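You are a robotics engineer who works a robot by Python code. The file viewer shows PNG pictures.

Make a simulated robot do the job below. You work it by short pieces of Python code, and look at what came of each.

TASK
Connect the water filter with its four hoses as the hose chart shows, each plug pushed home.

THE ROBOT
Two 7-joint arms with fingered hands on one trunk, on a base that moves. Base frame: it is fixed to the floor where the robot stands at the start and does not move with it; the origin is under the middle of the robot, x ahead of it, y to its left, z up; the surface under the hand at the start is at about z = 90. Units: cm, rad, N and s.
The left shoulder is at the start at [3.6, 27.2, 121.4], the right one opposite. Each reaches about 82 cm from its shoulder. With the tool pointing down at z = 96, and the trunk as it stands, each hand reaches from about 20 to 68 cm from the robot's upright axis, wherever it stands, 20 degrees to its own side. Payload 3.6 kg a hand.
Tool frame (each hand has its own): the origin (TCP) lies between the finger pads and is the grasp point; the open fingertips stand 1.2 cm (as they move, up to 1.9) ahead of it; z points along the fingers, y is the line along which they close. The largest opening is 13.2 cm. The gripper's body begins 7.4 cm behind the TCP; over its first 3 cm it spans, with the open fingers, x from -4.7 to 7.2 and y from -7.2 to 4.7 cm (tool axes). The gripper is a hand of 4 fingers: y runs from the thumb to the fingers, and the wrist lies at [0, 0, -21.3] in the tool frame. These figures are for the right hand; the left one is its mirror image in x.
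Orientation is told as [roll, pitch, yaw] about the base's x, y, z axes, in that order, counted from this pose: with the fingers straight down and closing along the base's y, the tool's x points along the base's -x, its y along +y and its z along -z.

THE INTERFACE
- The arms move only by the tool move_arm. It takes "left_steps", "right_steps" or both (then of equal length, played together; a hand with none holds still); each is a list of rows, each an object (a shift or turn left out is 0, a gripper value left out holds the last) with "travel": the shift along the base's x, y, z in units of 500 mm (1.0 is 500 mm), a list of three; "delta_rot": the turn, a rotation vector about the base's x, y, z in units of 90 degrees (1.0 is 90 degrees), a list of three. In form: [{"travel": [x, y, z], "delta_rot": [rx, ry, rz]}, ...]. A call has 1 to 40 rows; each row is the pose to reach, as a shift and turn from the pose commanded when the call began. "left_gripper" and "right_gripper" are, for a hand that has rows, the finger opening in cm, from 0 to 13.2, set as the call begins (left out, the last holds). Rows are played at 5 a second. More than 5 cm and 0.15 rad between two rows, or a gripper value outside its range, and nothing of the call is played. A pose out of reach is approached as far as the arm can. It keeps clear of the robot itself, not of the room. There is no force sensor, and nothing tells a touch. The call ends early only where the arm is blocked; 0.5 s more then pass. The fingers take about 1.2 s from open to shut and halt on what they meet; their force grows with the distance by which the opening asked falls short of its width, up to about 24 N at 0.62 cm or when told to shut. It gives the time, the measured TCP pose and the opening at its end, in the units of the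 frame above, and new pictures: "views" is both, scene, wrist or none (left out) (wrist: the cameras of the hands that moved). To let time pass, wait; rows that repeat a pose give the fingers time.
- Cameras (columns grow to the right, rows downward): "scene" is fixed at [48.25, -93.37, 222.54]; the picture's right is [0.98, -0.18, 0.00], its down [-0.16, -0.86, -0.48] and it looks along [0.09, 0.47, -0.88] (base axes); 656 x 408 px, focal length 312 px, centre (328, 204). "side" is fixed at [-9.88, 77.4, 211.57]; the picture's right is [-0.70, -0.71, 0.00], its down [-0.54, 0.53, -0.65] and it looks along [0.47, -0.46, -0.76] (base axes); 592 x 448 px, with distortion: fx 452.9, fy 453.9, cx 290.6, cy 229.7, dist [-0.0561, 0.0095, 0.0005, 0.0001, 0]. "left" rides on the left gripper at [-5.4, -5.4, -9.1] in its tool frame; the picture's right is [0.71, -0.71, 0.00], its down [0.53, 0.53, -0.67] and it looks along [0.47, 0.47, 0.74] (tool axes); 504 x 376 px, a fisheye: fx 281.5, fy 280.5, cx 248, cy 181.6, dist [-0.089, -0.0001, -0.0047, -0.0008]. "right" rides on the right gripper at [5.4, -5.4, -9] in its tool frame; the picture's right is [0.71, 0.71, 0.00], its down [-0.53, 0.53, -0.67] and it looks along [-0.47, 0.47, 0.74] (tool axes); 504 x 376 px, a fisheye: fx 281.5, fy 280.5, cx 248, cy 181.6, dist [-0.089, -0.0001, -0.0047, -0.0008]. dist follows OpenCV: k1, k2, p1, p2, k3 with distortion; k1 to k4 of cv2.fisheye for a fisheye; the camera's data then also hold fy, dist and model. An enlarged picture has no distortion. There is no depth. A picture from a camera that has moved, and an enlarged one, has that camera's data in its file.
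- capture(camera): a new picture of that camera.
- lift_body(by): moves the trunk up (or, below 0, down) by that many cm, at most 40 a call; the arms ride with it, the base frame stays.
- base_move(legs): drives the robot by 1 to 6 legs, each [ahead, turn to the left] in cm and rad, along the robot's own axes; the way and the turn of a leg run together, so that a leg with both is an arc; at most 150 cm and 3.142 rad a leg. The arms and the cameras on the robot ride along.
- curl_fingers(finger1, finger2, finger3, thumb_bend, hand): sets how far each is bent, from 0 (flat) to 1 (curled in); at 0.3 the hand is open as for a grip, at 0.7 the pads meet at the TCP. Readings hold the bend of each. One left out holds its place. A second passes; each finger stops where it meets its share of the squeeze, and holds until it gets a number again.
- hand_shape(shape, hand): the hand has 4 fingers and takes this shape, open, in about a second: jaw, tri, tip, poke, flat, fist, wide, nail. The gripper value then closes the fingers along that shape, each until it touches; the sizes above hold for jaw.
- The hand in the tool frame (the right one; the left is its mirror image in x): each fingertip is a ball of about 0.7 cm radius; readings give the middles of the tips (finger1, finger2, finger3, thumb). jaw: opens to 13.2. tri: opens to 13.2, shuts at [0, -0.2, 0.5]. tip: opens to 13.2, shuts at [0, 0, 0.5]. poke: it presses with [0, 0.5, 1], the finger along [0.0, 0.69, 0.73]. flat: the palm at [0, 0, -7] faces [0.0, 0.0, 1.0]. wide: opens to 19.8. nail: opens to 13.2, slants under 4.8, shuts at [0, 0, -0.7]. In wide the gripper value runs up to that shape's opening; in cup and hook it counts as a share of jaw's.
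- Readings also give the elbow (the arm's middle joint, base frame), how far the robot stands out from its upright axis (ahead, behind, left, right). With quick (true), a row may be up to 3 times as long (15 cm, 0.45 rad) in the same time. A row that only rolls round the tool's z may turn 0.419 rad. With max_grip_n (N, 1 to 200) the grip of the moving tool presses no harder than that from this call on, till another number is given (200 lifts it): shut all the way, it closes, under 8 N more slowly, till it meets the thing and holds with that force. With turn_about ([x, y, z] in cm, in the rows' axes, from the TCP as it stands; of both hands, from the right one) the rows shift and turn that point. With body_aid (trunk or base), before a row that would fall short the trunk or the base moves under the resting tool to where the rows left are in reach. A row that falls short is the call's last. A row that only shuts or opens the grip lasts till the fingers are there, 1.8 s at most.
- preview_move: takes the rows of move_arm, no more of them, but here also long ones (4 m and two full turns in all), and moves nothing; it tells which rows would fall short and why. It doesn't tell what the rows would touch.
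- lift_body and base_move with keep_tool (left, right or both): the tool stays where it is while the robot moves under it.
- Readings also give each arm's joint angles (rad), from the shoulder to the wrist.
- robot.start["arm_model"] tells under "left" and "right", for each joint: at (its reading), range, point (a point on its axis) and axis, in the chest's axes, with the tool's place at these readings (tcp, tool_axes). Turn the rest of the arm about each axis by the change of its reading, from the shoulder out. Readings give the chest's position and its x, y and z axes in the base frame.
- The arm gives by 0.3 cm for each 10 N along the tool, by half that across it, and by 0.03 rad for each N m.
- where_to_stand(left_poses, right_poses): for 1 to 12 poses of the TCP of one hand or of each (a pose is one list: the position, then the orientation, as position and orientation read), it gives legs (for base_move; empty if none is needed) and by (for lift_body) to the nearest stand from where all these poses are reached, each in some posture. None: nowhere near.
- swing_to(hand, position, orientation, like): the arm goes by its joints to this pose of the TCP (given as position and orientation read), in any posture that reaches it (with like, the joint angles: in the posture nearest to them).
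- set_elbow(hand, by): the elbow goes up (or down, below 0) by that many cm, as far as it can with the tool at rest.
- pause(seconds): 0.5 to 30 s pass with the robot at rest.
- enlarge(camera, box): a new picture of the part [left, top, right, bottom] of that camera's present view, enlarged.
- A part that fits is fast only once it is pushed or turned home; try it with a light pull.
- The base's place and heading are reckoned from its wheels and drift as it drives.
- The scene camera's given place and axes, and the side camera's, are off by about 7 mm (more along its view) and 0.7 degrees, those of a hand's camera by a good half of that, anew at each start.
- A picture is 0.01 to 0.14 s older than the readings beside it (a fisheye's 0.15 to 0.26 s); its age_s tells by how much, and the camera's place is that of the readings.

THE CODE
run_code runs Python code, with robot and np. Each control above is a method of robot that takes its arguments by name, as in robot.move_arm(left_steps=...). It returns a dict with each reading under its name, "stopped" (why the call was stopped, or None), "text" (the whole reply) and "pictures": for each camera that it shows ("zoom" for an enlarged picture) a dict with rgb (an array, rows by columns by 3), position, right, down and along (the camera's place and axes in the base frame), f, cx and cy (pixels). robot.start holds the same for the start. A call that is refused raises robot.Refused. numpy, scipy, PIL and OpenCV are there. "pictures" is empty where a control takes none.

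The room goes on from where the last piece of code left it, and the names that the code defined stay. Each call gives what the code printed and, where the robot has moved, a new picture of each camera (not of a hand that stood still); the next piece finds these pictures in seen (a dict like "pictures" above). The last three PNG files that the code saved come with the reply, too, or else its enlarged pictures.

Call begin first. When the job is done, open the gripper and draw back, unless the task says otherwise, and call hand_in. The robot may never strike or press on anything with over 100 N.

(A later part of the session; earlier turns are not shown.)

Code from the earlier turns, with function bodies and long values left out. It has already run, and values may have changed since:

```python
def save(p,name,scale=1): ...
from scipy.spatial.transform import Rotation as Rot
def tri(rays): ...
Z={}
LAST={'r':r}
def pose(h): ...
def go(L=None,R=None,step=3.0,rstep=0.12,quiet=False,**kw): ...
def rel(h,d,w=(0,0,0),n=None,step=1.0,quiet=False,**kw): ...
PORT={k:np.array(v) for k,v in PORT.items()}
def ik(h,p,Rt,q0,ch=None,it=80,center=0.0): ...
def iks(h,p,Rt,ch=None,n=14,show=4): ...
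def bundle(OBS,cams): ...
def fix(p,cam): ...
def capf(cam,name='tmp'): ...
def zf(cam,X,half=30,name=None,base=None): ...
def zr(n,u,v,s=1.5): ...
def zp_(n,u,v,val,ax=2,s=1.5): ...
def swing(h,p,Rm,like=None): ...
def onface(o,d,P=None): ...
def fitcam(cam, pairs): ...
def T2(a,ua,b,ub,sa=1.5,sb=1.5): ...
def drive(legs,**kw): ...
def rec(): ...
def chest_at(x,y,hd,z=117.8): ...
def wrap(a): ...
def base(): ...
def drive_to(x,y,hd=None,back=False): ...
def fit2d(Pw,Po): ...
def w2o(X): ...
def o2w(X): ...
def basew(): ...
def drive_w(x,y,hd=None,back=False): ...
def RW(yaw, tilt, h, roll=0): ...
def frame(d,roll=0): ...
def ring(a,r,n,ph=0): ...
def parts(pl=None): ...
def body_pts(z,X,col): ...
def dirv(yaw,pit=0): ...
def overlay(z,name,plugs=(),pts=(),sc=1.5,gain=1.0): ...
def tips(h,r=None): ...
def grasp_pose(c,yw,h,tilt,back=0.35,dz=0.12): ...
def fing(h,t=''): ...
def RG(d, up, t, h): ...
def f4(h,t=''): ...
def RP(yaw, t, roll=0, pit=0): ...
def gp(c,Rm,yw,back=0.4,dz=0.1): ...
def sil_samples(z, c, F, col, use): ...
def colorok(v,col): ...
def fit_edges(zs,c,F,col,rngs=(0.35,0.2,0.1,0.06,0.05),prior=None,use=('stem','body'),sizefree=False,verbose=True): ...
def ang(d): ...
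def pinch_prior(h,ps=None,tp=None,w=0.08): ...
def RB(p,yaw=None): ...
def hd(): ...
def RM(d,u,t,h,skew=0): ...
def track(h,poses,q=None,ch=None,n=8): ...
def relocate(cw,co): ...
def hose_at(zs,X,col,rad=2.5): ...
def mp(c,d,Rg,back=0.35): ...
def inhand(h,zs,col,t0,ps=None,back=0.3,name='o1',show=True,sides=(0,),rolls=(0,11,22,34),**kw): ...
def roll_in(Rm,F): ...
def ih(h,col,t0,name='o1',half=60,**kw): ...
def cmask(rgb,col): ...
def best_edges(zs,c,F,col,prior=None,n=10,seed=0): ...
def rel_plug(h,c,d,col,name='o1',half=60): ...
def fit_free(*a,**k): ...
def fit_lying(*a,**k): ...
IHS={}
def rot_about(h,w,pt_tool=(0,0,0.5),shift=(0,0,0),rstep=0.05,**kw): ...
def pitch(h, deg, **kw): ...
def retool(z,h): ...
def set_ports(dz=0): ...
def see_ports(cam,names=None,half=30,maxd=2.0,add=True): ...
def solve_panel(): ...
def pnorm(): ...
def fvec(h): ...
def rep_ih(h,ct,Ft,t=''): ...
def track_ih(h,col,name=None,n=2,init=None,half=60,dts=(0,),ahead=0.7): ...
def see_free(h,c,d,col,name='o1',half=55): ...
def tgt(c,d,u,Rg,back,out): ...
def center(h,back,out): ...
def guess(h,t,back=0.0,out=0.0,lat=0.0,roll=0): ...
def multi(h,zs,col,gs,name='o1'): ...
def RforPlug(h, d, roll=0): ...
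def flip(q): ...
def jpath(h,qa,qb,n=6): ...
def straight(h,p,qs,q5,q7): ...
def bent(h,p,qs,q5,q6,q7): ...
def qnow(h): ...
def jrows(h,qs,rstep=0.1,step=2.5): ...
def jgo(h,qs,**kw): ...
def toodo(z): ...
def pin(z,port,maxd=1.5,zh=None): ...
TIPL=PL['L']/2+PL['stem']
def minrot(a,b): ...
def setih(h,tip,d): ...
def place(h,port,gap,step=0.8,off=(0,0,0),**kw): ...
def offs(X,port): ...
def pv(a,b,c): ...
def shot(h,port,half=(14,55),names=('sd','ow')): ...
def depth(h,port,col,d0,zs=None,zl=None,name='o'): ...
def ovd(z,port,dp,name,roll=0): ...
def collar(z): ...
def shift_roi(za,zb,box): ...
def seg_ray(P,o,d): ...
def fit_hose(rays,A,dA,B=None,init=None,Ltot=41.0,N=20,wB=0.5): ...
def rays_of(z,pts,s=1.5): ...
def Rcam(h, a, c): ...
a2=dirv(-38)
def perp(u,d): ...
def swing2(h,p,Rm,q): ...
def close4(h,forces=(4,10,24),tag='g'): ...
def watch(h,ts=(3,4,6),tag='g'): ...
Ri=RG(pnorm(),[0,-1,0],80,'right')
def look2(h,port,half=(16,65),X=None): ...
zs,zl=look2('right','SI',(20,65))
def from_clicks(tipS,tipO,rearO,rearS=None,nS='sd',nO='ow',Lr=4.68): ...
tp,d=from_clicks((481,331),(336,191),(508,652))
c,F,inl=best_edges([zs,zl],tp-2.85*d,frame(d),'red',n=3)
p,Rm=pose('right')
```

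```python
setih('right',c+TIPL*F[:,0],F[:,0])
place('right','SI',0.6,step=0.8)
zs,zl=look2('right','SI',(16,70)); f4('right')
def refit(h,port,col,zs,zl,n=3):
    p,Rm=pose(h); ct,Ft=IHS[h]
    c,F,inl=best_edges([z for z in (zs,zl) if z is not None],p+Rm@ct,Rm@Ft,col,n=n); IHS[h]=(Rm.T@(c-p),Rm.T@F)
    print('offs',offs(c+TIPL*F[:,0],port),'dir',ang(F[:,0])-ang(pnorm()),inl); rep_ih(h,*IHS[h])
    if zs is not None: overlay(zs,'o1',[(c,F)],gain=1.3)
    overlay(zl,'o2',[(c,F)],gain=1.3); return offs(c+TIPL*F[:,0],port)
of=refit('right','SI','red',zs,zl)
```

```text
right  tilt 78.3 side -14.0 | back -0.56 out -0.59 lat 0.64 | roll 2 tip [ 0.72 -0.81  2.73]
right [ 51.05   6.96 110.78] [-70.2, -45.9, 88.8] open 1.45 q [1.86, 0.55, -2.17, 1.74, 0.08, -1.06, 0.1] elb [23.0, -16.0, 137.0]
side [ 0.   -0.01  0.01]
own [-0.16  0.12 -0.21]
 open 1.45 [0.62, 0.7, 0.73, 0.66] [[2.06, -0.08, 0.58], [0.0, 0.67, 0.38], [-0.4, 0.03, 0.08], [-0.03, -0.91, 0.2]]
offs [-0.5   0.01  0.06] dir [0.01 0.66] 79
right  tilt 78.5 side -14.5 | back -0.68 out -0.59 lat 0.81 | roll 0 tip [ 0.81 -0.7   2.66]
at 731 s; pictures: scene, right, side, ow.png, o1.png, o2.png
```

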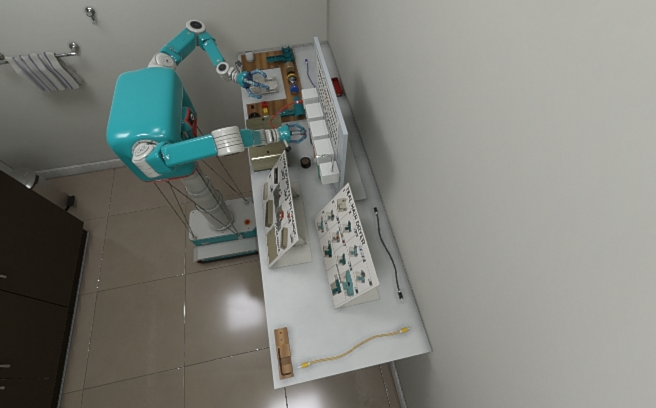

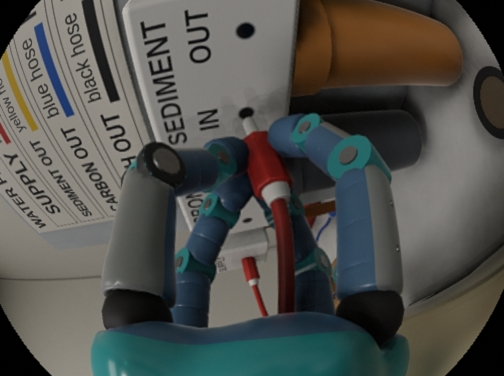

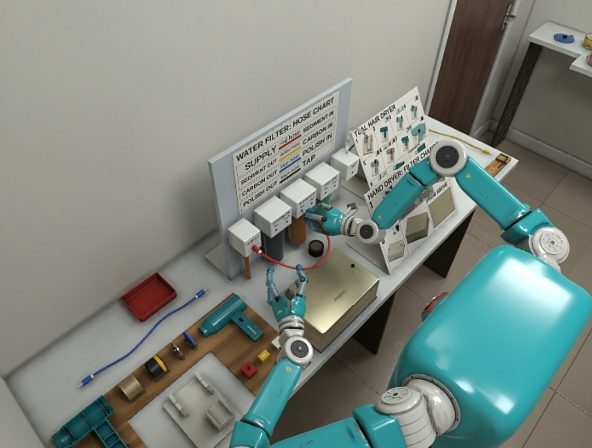

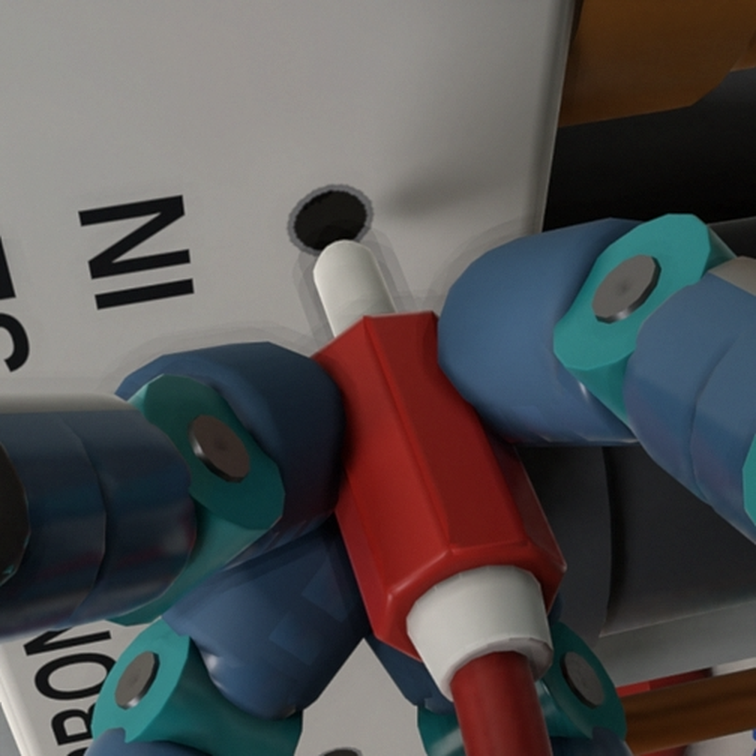

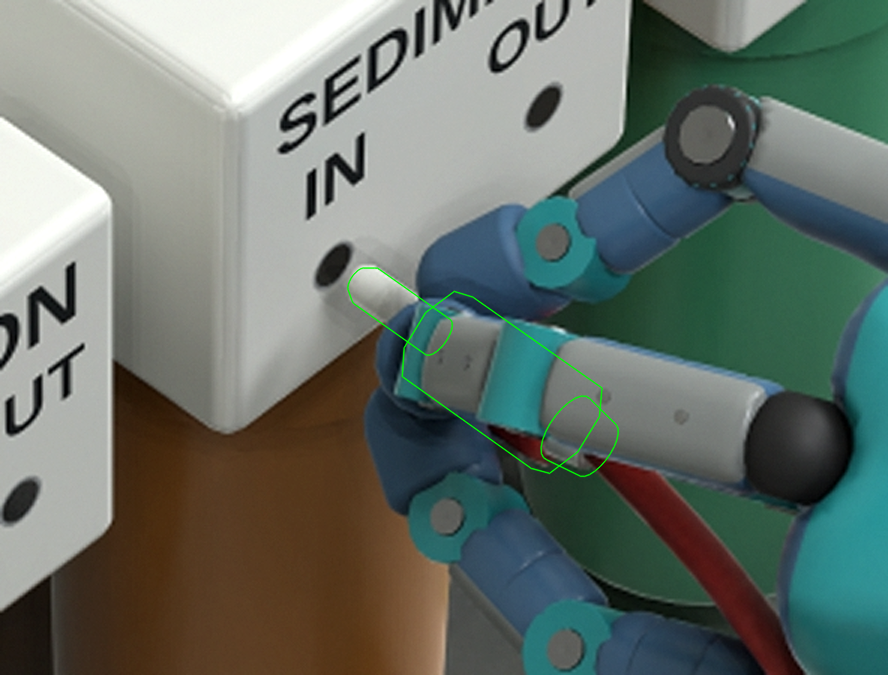

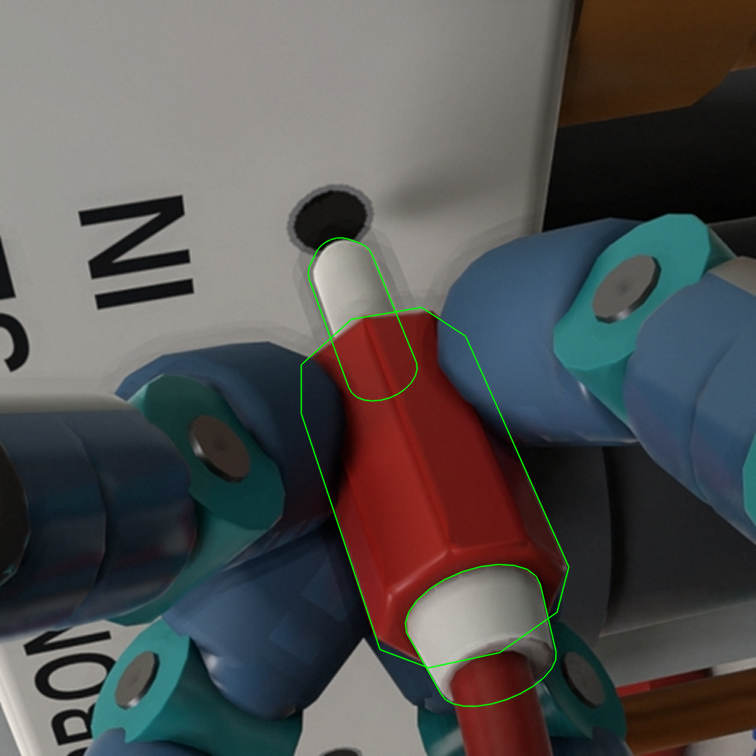

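```python
p0=pose('right')[0].copy()
rel('right',pv(0.2,-of[1],-of[2]+0.01),step=0.2,quiet=True)
rel('right',pv(1.6,0,0),step=0.15)
print('moved',pose('right')[0]-p0); f4('right')
zs,zl=shot('right','SI',(16,60))
```

```text
right [ 52.49   6.96 110.57] [-70.4, -45.8, 88.9] open 1.48 q [1.84, 0.54, -2.16, 1.68, 0.07, -1.01, 0.09] elb [23.0, -16.0, 136.0]
moved [ 1.44  0.   -0.21]
 open 1.48 [0.62, 0.71, 0.73, 0.66] [[2.06, -0.08, 0.58], [0.0, 0.67, 0.38], [-0.35, -0.08, 0.1], [0.04, -0.82, 0.26]]
at 734 s; pictures: scene, right, side, sd.png, ow.png
```

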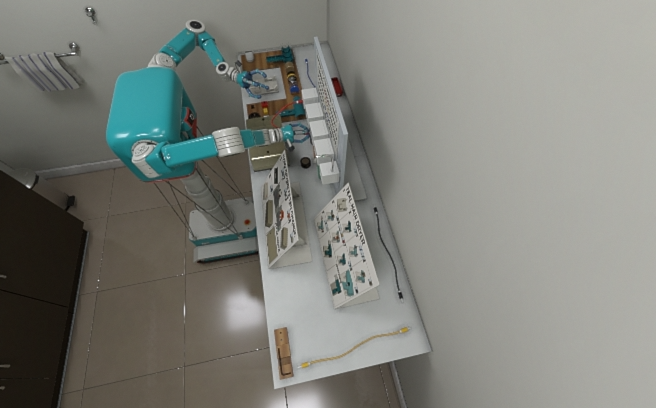

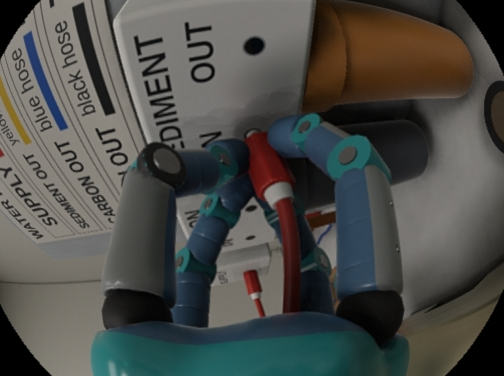

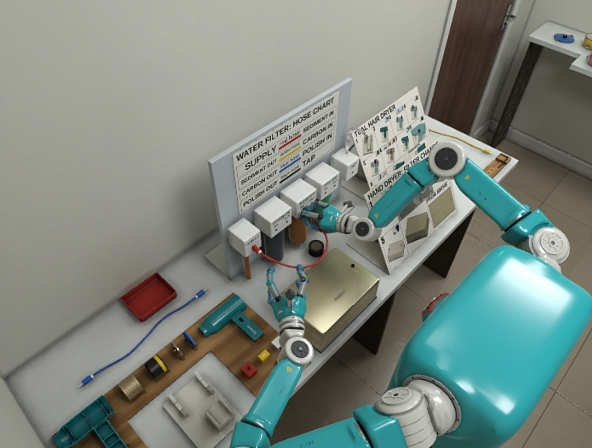

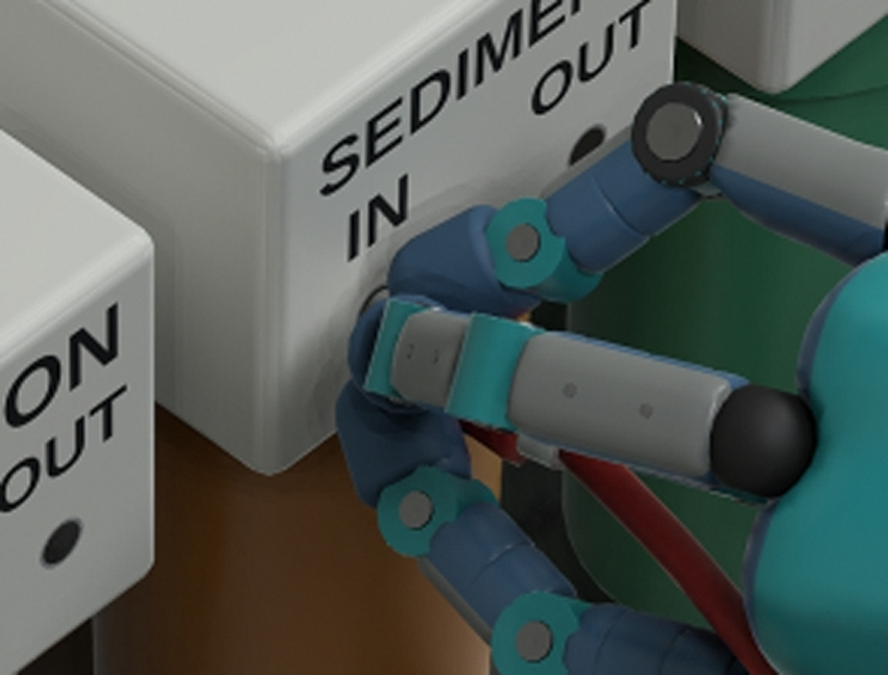

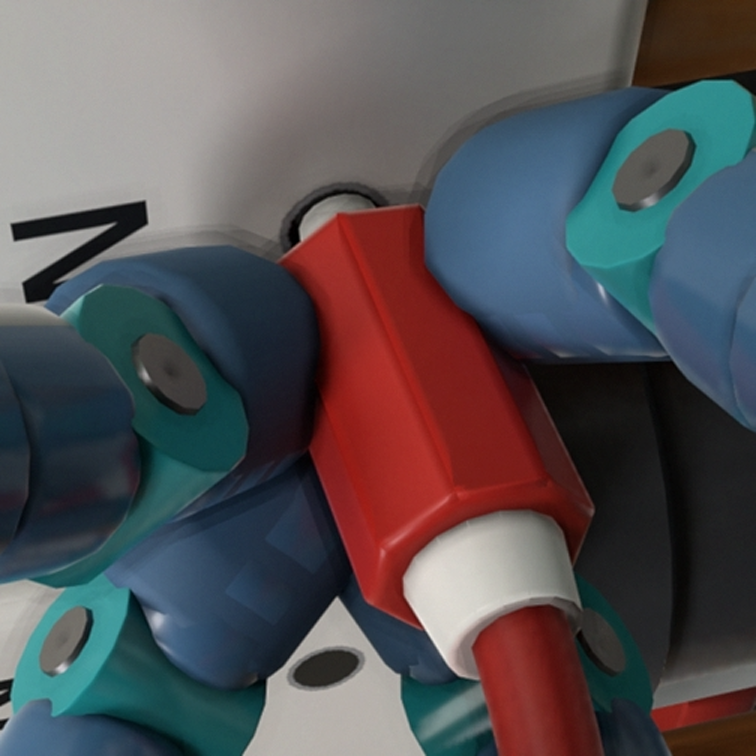

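```python
rel('right',pv(-0.3,0,0),step=0.15,quiet=True)
rel('right',(0,0,0),n=4,right_gripper=3.6,quiet=True)
Ra=RG(pnorm(),[0,-1,0],88,'right')
r=go(R=(PORT['SI']-2.75*pnorm()-np.array([-0.1,0.1,-0.12]),Ra),step=0.4,rstep=0.04)
p,Rm=pose('right'); IHS['right']=(Rm.T@(PORT['SI']-2.0*pnorm()-p),Rm.T@frame(pnorm()))
zl=retool(zf('right',PORT['SI']-1.6*pnorm(),60),'right'); c,F,inl=best_edges([zl],PORT['SI']-2.0*pnorm(),frame(pnorm()),'red',n=3); rep_ih('right',Rm.T@(c-p),Rm.T@F,'inl %d'%inl); print(offs(c+TIPL*F[:,0],'SI'),ang(F[:,0])); overlay(zl,'o2',[(c,F)],pts=[PORT['SI']],gain=1.3)
zs=toodo(zf('side',o2w(PORT['SI']-1.5*pnorm()),16)); ovd(zs,'SI',0.9,'o1')
```

```text
right [ 51.64   6.42 110.17] [-90.0, -44.8, 93.2] open 3.62 q [1.76, 0.4, -2.18, 1.62, 0.04, -1.4, 0.11] elb [23.0, -12.0, 132.0]
right inl 78 tilt 85.9 side -1.5 | back 0.22 out 0.10 lat 0.21 | roll 35 tip [0.19 0.01 3.64]
[ 1.   -0.04  0.07] [-0.88  1.51]
at 738 s; pictures: scene, right, side, o2.png, o1.png
```

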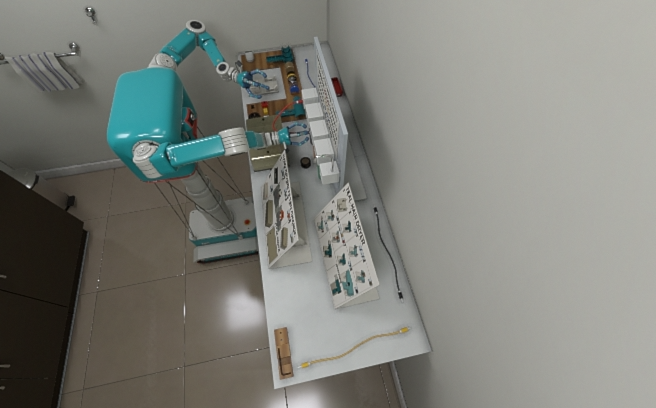

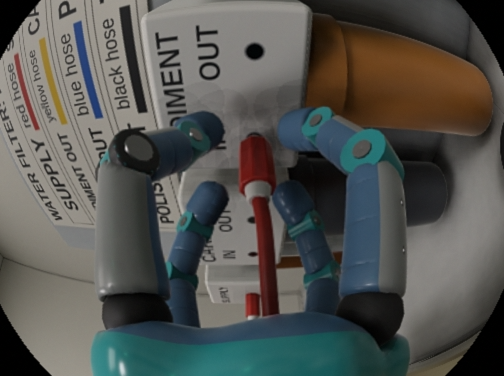

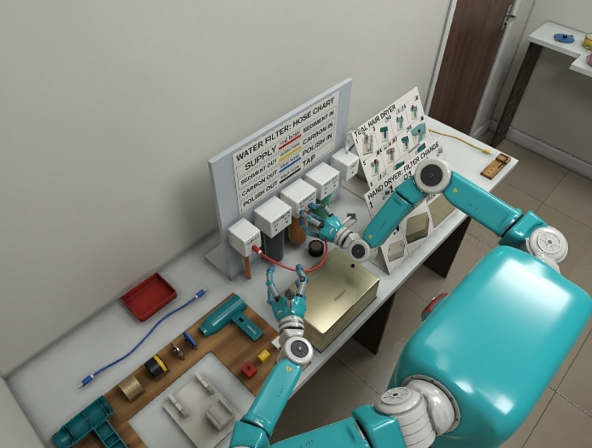

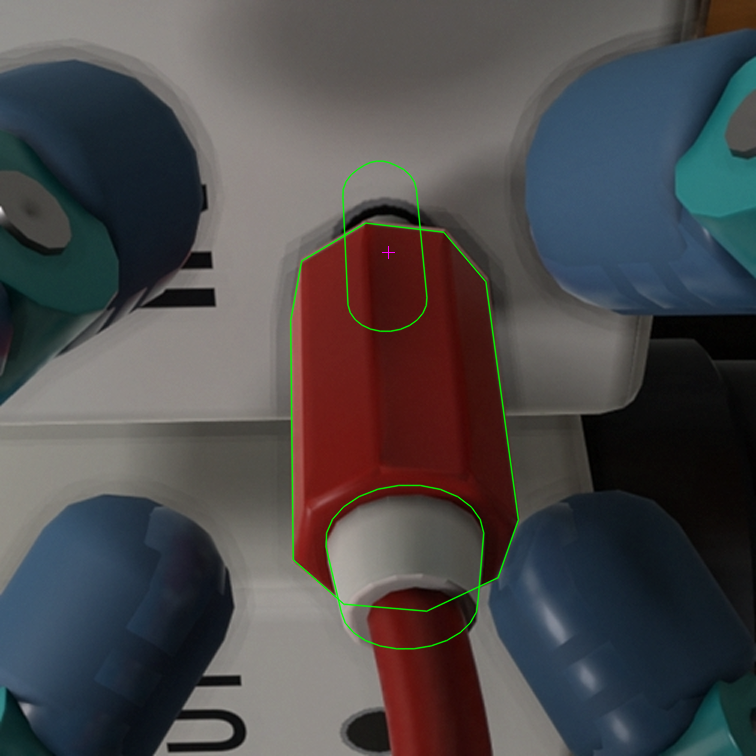

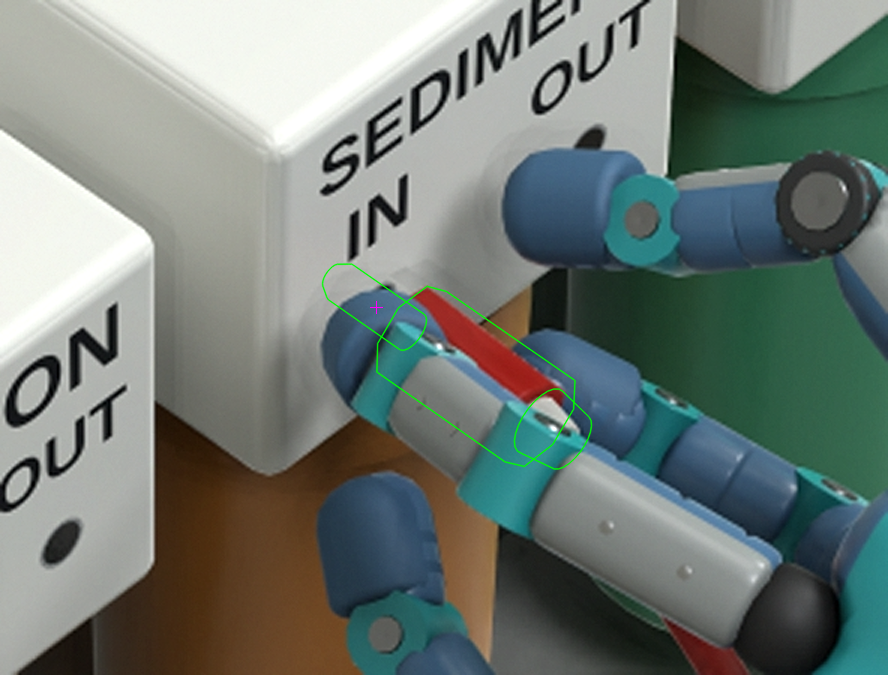

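```python
IHS['right']=(Rm.T@(c-p),Rm.T@F); print(center('right',0.35,0.0))
close4('right',(5,24))
p0=pose('right')[0].copy()
for s_ in (0.9,0.5,0.3):
    rel('right',pv(s_,0,0),step=0.1,quiet=True); print('moved',pose('right')[0]-p0)
f4('right')
zs,zl=shot('right','SI',(16,60)); ovd(zs,'SI',1.62,'o1')
```

```text
[-0.12  0.1  -0.22]
5 N open 0.99 [0.66, 0.66, 0.67, 0.67] [[1.45, 0.01, 0.54], [-0.03, 1.19, 0.6], [-1.17, -0.05, 0.56], [0.09, -1.3, 0.54]]
24 N open 0.98 [0.66, 0.67, 0.68, 0.67] [[1.33, 0.01, 0.5], [0.0, 1.13, 0.59], [-1.05, 0.01, 0.44], [-0.01, -1.18, 0.52]]
moved [ 0.08 -0.02 -0.03]
moved [0.23 0.01 0.04]
moved [ 0.71 -0.1  -0.05]
 open 1.07 [0.67, 0.68, 0.69, 0.67] [[1.33, 0.01, 0.5], [0.0, 1.14, 0.58], [-1.01, 0.0, 0.48], [0.05, -1.09, 0.53]]
at 746 s; pictures: scene, right, left, side, sd.png, ow.png, o1.png
```

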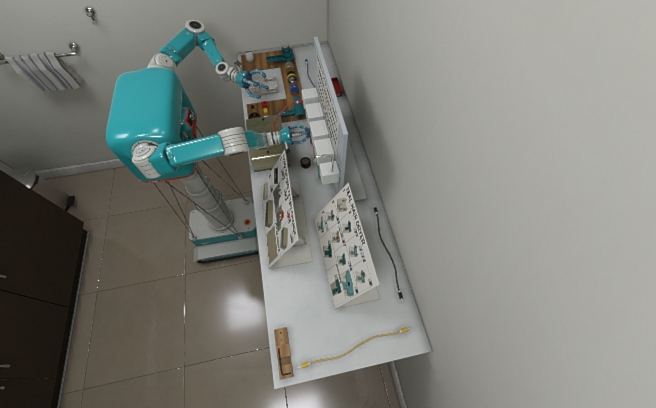

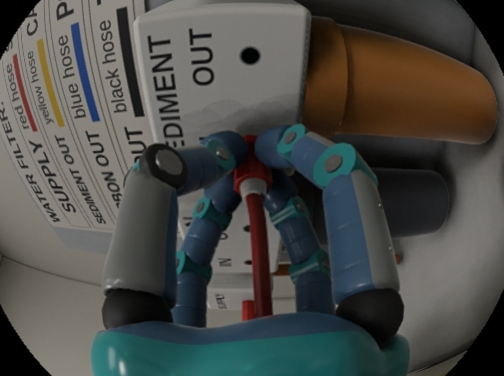

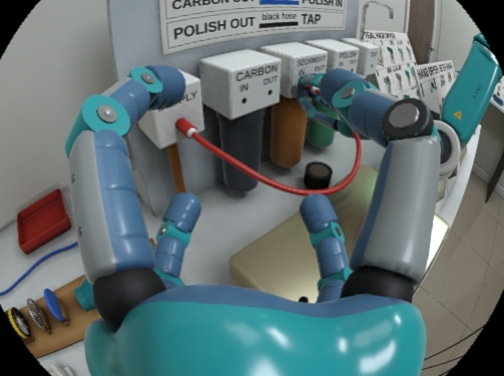

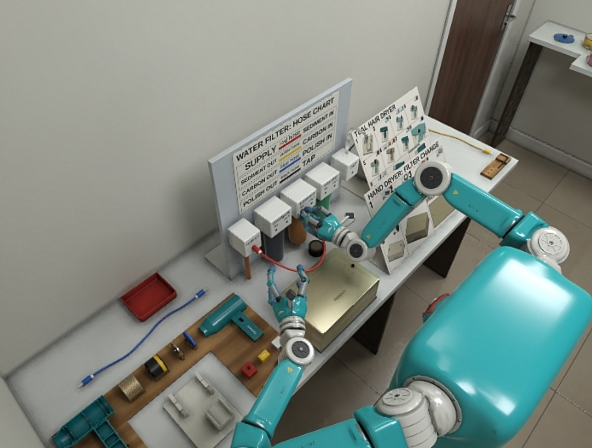

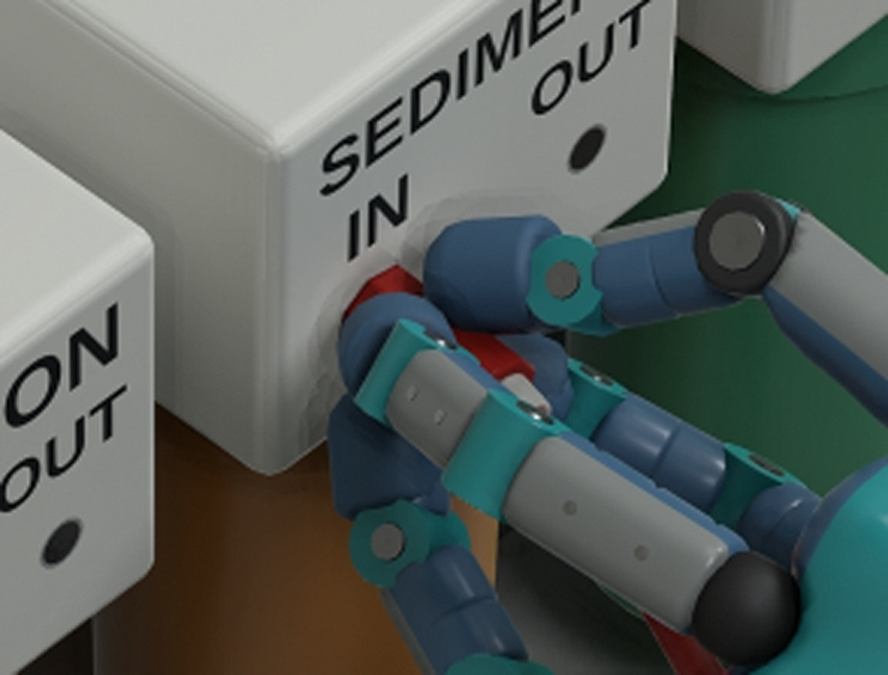

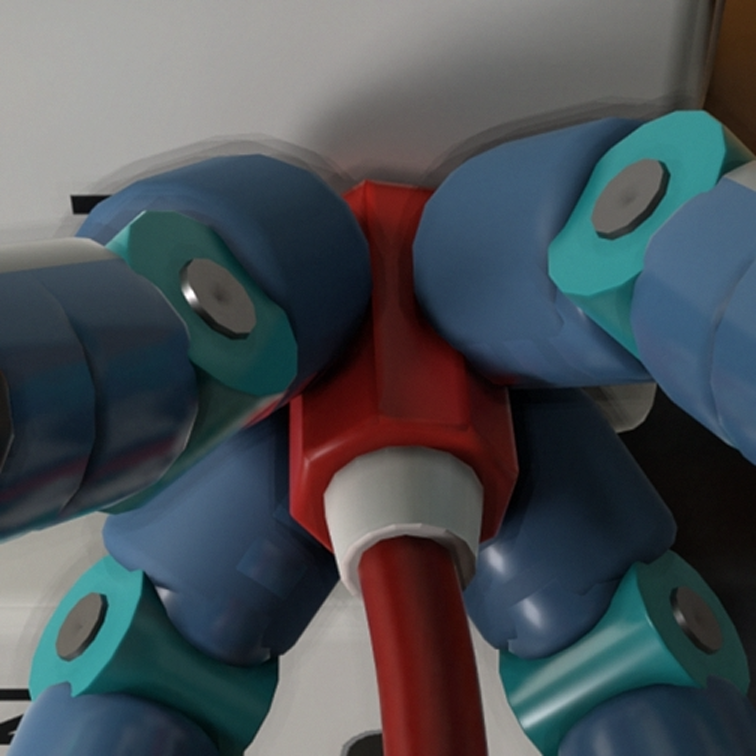

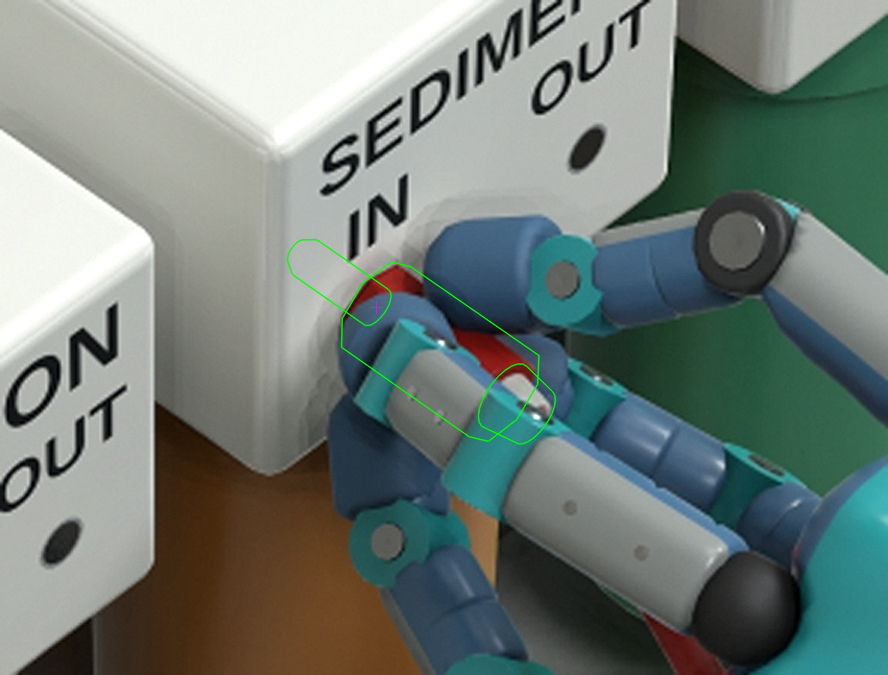

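```python
rel('right',pv(0.25,0,0),step=0.1,quiet=True); print('push',pose('right')[0]-p0)
rel('right',pv(-1.2,0,0),step=0.2,quiet=True); print('neutral',pose('right')[0]-p0)
rel('right',pv(-0.45,0,0),step=0.1,quiet=True); print('pull',pose('right')[0]-p0)
rel('right',pv(0.4,0,0),step=0.2,quiet=True)
rel('right',(0,0,0),n=4,right_gripper=4.5,quiet=True)
rel('right',pv(-5,0,0.5),step=0.8,quiet=True)
rel('right',pv(-6,-1,3),step=1.0)
def verify(port,cams,col,half=25):
    n=pnorm(); X=PORT[port]; zs=[]
    for cam in cams:
        zs.append(toodo(zf(cam,o2w(X-1.5*n),12 if cam=='side' else 8)) if cam in('side','scene') else retool(zf(cam,X-1.5*n,half),cam))
    for i,z in enumerate(zs):
        c,F,inl=best_edges([z],X+(1.62-TIPL)*n,frame(n),col,n=3,prior=lambda c,F:np.r_[np.cross(F[:,0],n)/0.003,(offs(c,port)[1:])/0.05]); print(cams[i],'depth',offs(c+TIPL*F[:,0],port),inl)
        ovd(z,port,1.62,'o%d'%(i+1))
verify('SI',('side','scene','right'),'red')
```

```text
push [ 0.74 -0.1  -0.05]
neutral [ 0.67 -0.12 -0.04]
pull [ 0.66 -0.14  0.01]
right [ 41.56   5.35 113.34] [-90.1, -44.8, 93.2] open 4.57 q [1.86, 0.48, -2.15, 2.07, 0.09, -1.73, 0.11] elb [23.0, -14.0, 136.0]
side depth [ 1.63  0.03 -0.01] 60
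scene depth [ 1.51  0.01 -0.12] 82
right depth [ 1.8  -0.05  0.04] 76
at 756 s; pictures: scene, right, left, side, o1.png, o2.png, o3.png
```

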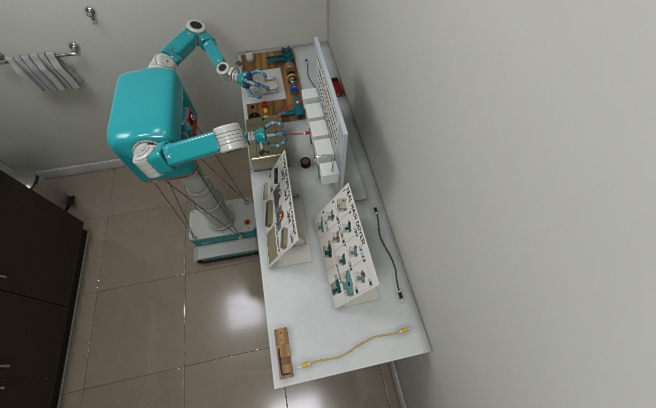

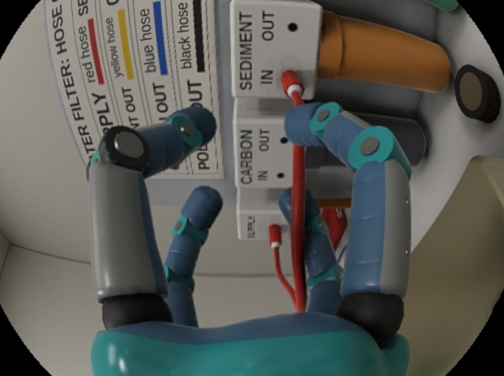

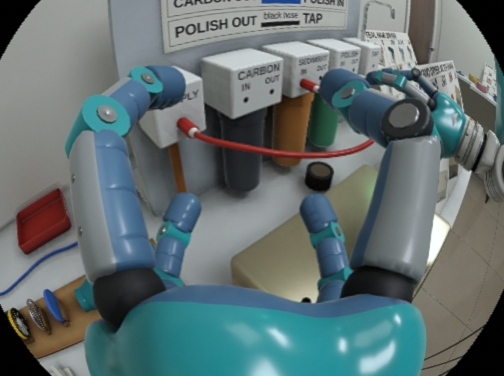

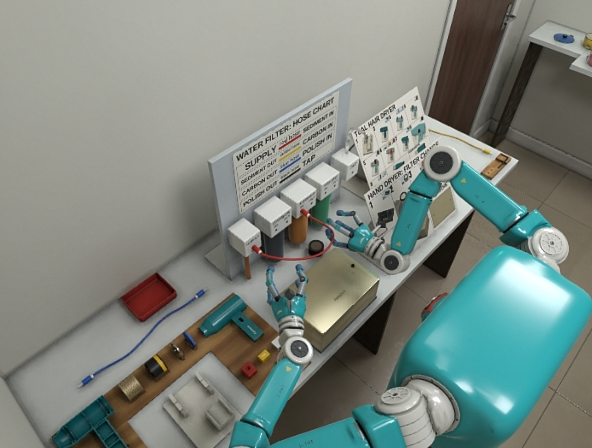

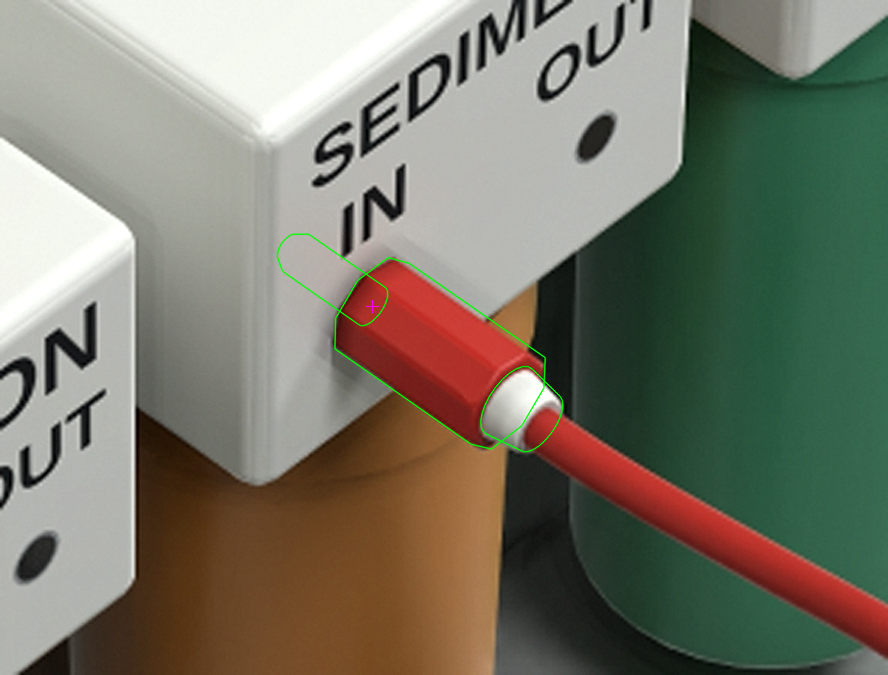

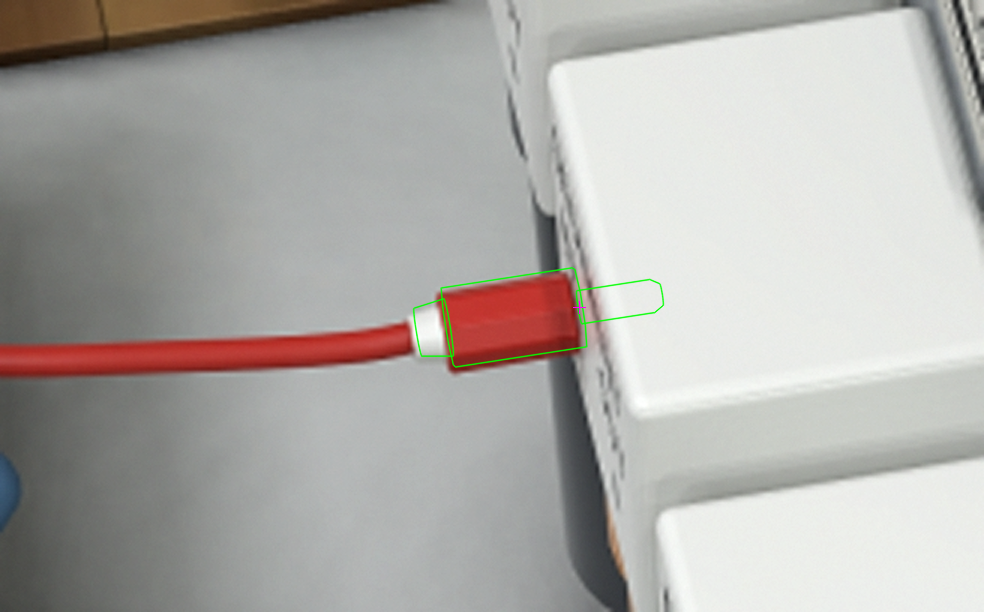

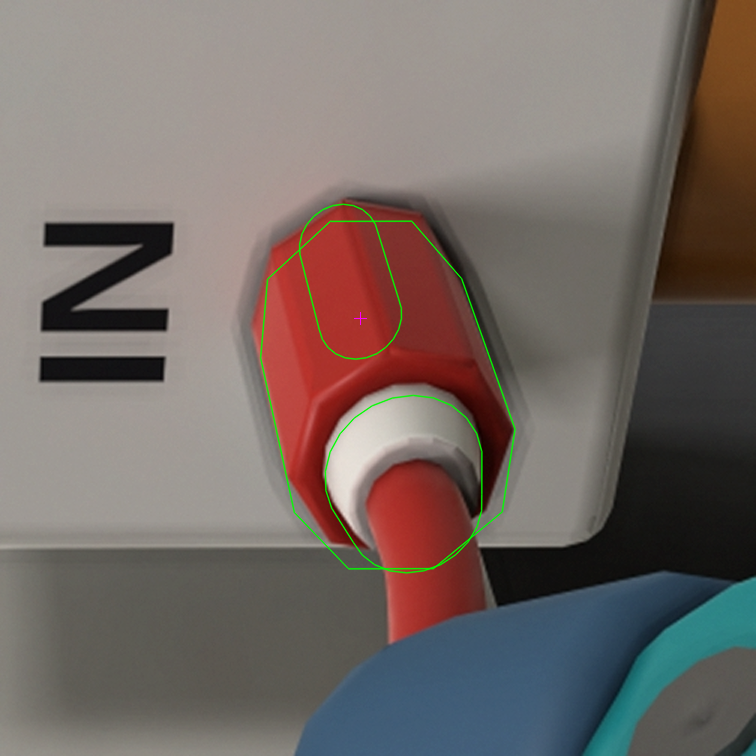

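```python
p,Rm=pose('right')
r=go(R=(p+[-6,-1,-1.5],Rot.from_euler('y',35,degrees=True).as_matrix()@Rm),step=0.8,rstep=0.06)
zs=toodo(zf('side',o2w([42,14,110]),60)); save(zs,'sd.png',1.2)
```

```text
right [ 35.32   4.28 112.  ] [-44.5, -37.2, 62.2] open 4.58 q [2.0, 0.72, -1.96, 2.28, 0.68, -1.3, -0.08] elb [20.0, -19.0, 143.0]
at 759 s; pictures: scene, right, side, sd.png
```

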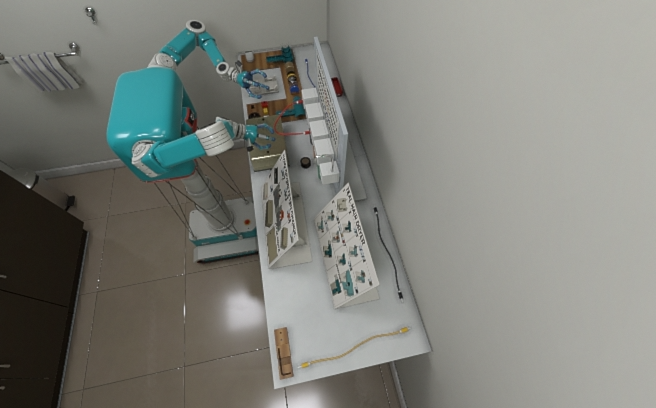

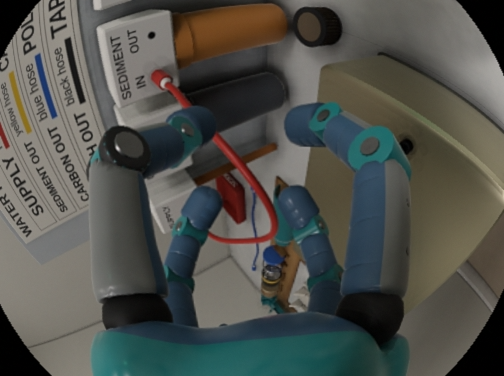

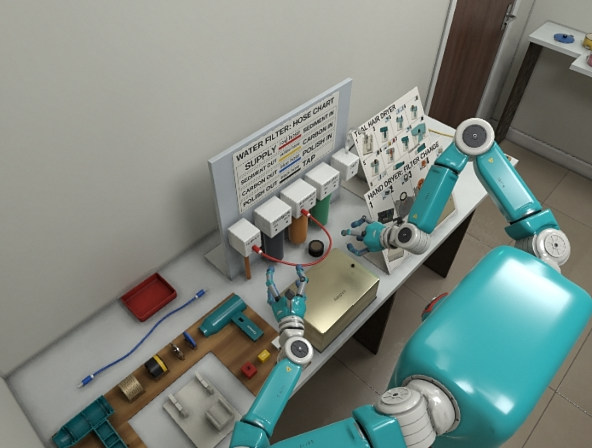

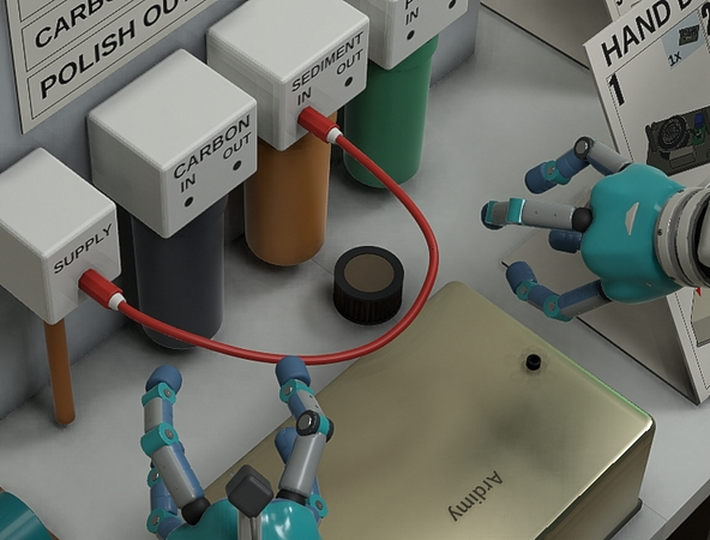

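```python
z=zf('scene',[38,-85,91],24,'y1'); z=zf('scene',[80,-80,91],30,'y2'); z=zf('scene',[76,-48,91],55,'y3')
```

```text
at 759 s; pictures: y1.png, y2.png, y3.png
```

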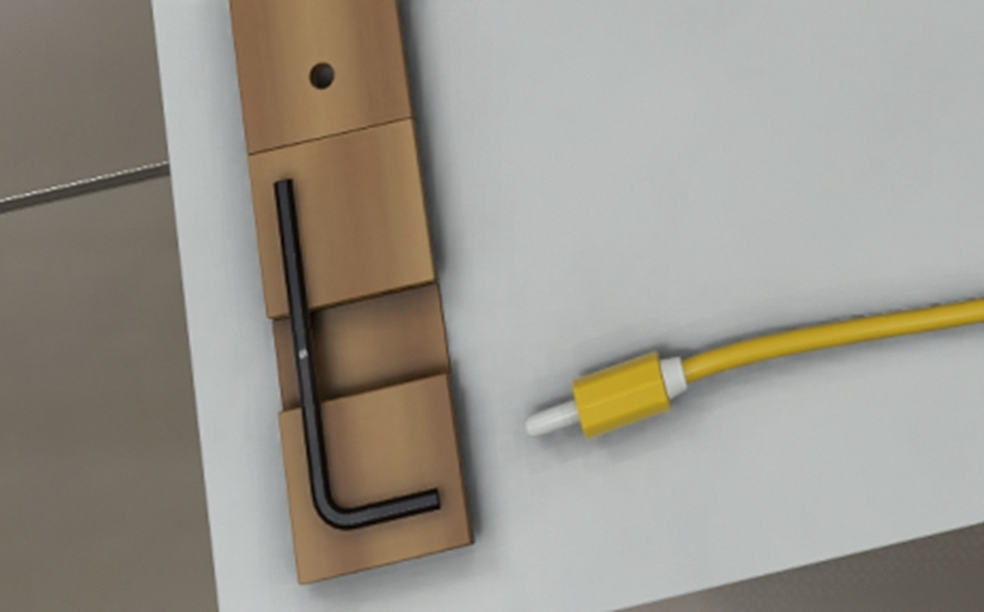

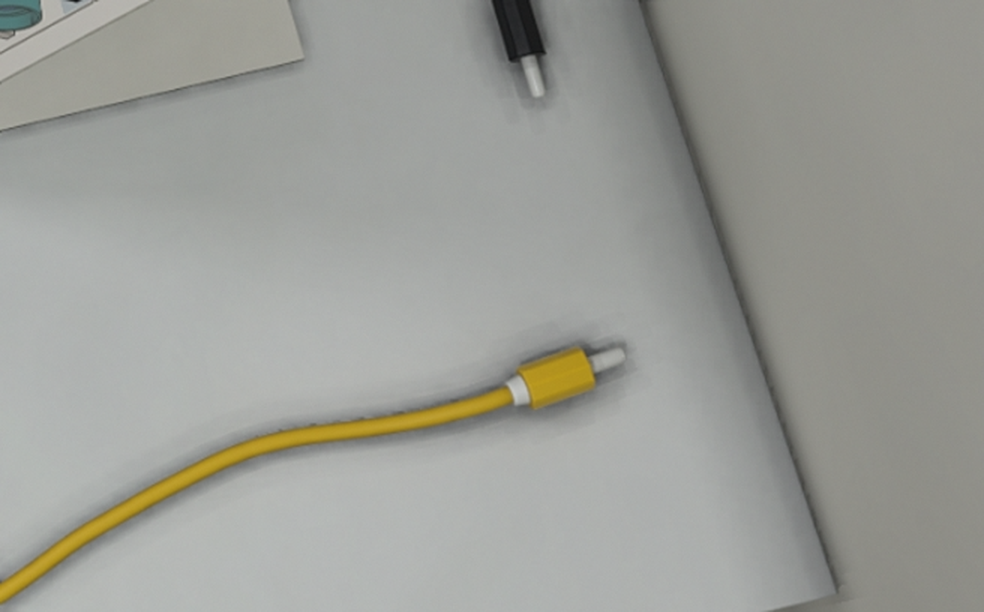

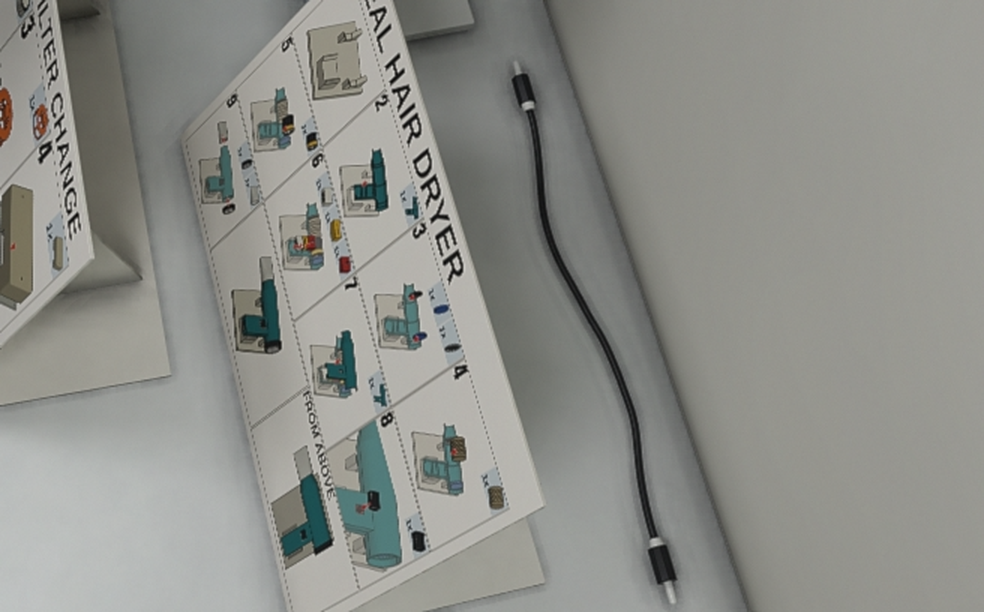

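```python
pl,Rl=pose('left'); pr,Rr=pose('right')
Rlt=RG([0,0,-1],dirv(150),45,'left')
r=go(L=((30,34,127),None),R=((33,0,126),None),step=2.5,quiet=True)
print('left options'); o=iks('left',(31,30,122),Rlt)
track('left',[((31,30,122),Rlt)])
Rrt=RW(170,0,'right'); print('right options'); o=iks('right',(27,-8,124),Rrt)
track('right',[((27,-8,124),Rrt)])
```

```text
left options
   left [ 1.39  1.24 -0.91  2.39  1.25 -1.25  0.25] margin 0.10 elbow [ 13.  66. 133.] wrist [ 18.  38. 137.]
   left [ 1.85  1.36 -1.47  2.41  1.26 -0.96  0.36] margin 0.09 elbow [ 10.  65. 141.] wrist [ 18.  38. 137.]
   left [ 1.93  1.36 -1.57  2.41 -1.89  0.91 -2.77] margin 0.09 elbow [  9.  65. 142.] wrist [ 18.  38. 137.]
   left [-0.73  2.5   1.05  2.26  1.41 -0.62  0.33] margin 0.04 elbow [  4.  61. 147.] wrist [ 18.  38. 137.]
left [ 31  30 122] [ 2.28  1.32 -1.98  2.4  -1.91  0.71 -2.67] err 0.0 margin 0.05 elbow [  7.  63. 147.] wrist [ 18.  38. 137.]
right options
   right [ 2.05  1.23 -1.59  1.95  2.12 -1.54 -0.32] margin 0.45 elbow [ 11. -32. 145.] wrist [ 27.  -8. 145.]
   right [ 2.67 -0.38  2.45  1.93 -2.09 -1.54 -2.21] margin 0.00 elbow [  5.  11. 145.] wrist [ 27.  -8. 145.]
right [ 27  -8 124] [ 2.11  1.23 -1.67  1.95  2.15 -1.5  -0.34] err 0.0 margin 0.15 elbow [ 11. -32. 146.] wrist [ 27.  -8. 145.]
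at 760 s; pictures: scene, right, left, side
```

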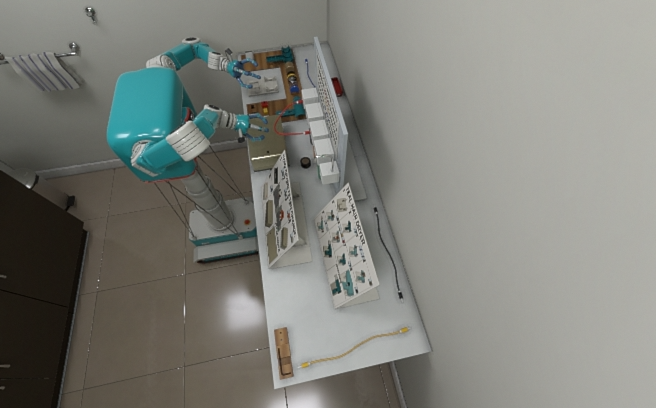

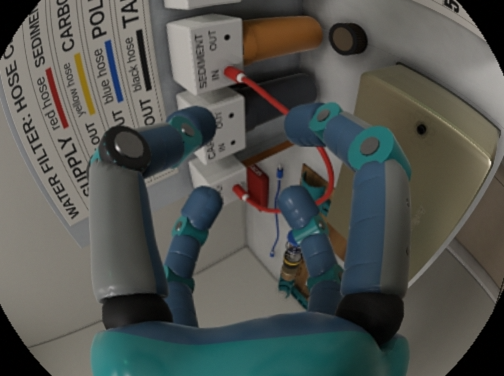

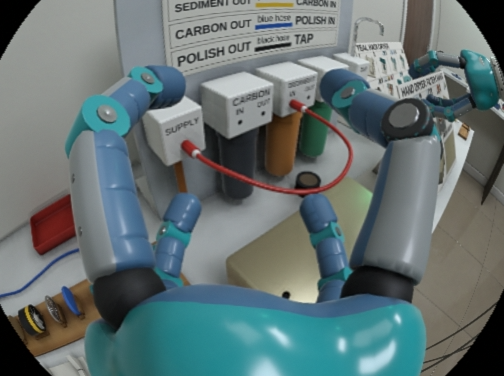

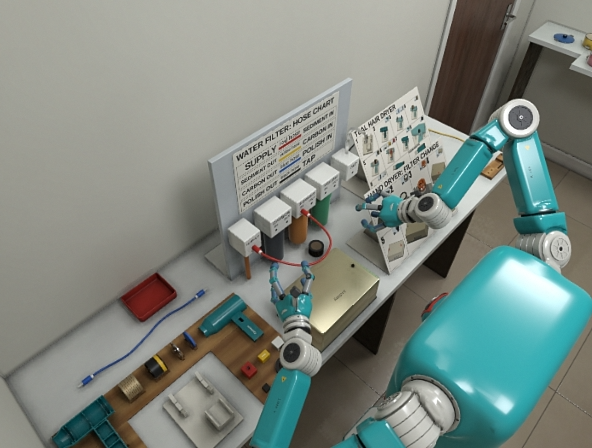

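```python
drive([[-20,0]])
b=base()
r=go(R=(RB((38,-24,124)),Rrt),step=3)
pl=RB((47,16,118)); q,err,mar,P=ik('left',pl,Rlt,[1.39,1.1,-0.91,2.2,1.25,-1.25,0.25],center=0.2); print(q,err,mar)
r=swing2('left',pl,Rlt,q)
print(LAST['r']['stands out'],basew())
```

```text
base [-31.34, 14.77, -0.003] None out [48.2, 26.1, 63.2, 46.1]
right [  6.53  -9.39 124.03] [-0.1, -0.2, -9.9] open 4.58 q [2.23, 1.25, -1.82, 1.96, 2.18, -1.45, -0.4] elb [-11.0, -32.0, 147.0]
[ 1.32  1.22 -1.03  2.27  1.13 -1.12  0.16] 4.556279125024693e-14 0.22202549577338848
left [ 15.75  30.71 117.98] [35.1, 29.8, -155.3] open 8.0 q [1.33, 1.22, -1.03, 2.27, 1.14, -1.12, 0.16] elb [-6.0, 66.0, 131.0]
[51.9, 26.1, 57.5, 53.9] [-27.23  14.78   0.14]
at 770 s; pictures: scene, right, left, side
```

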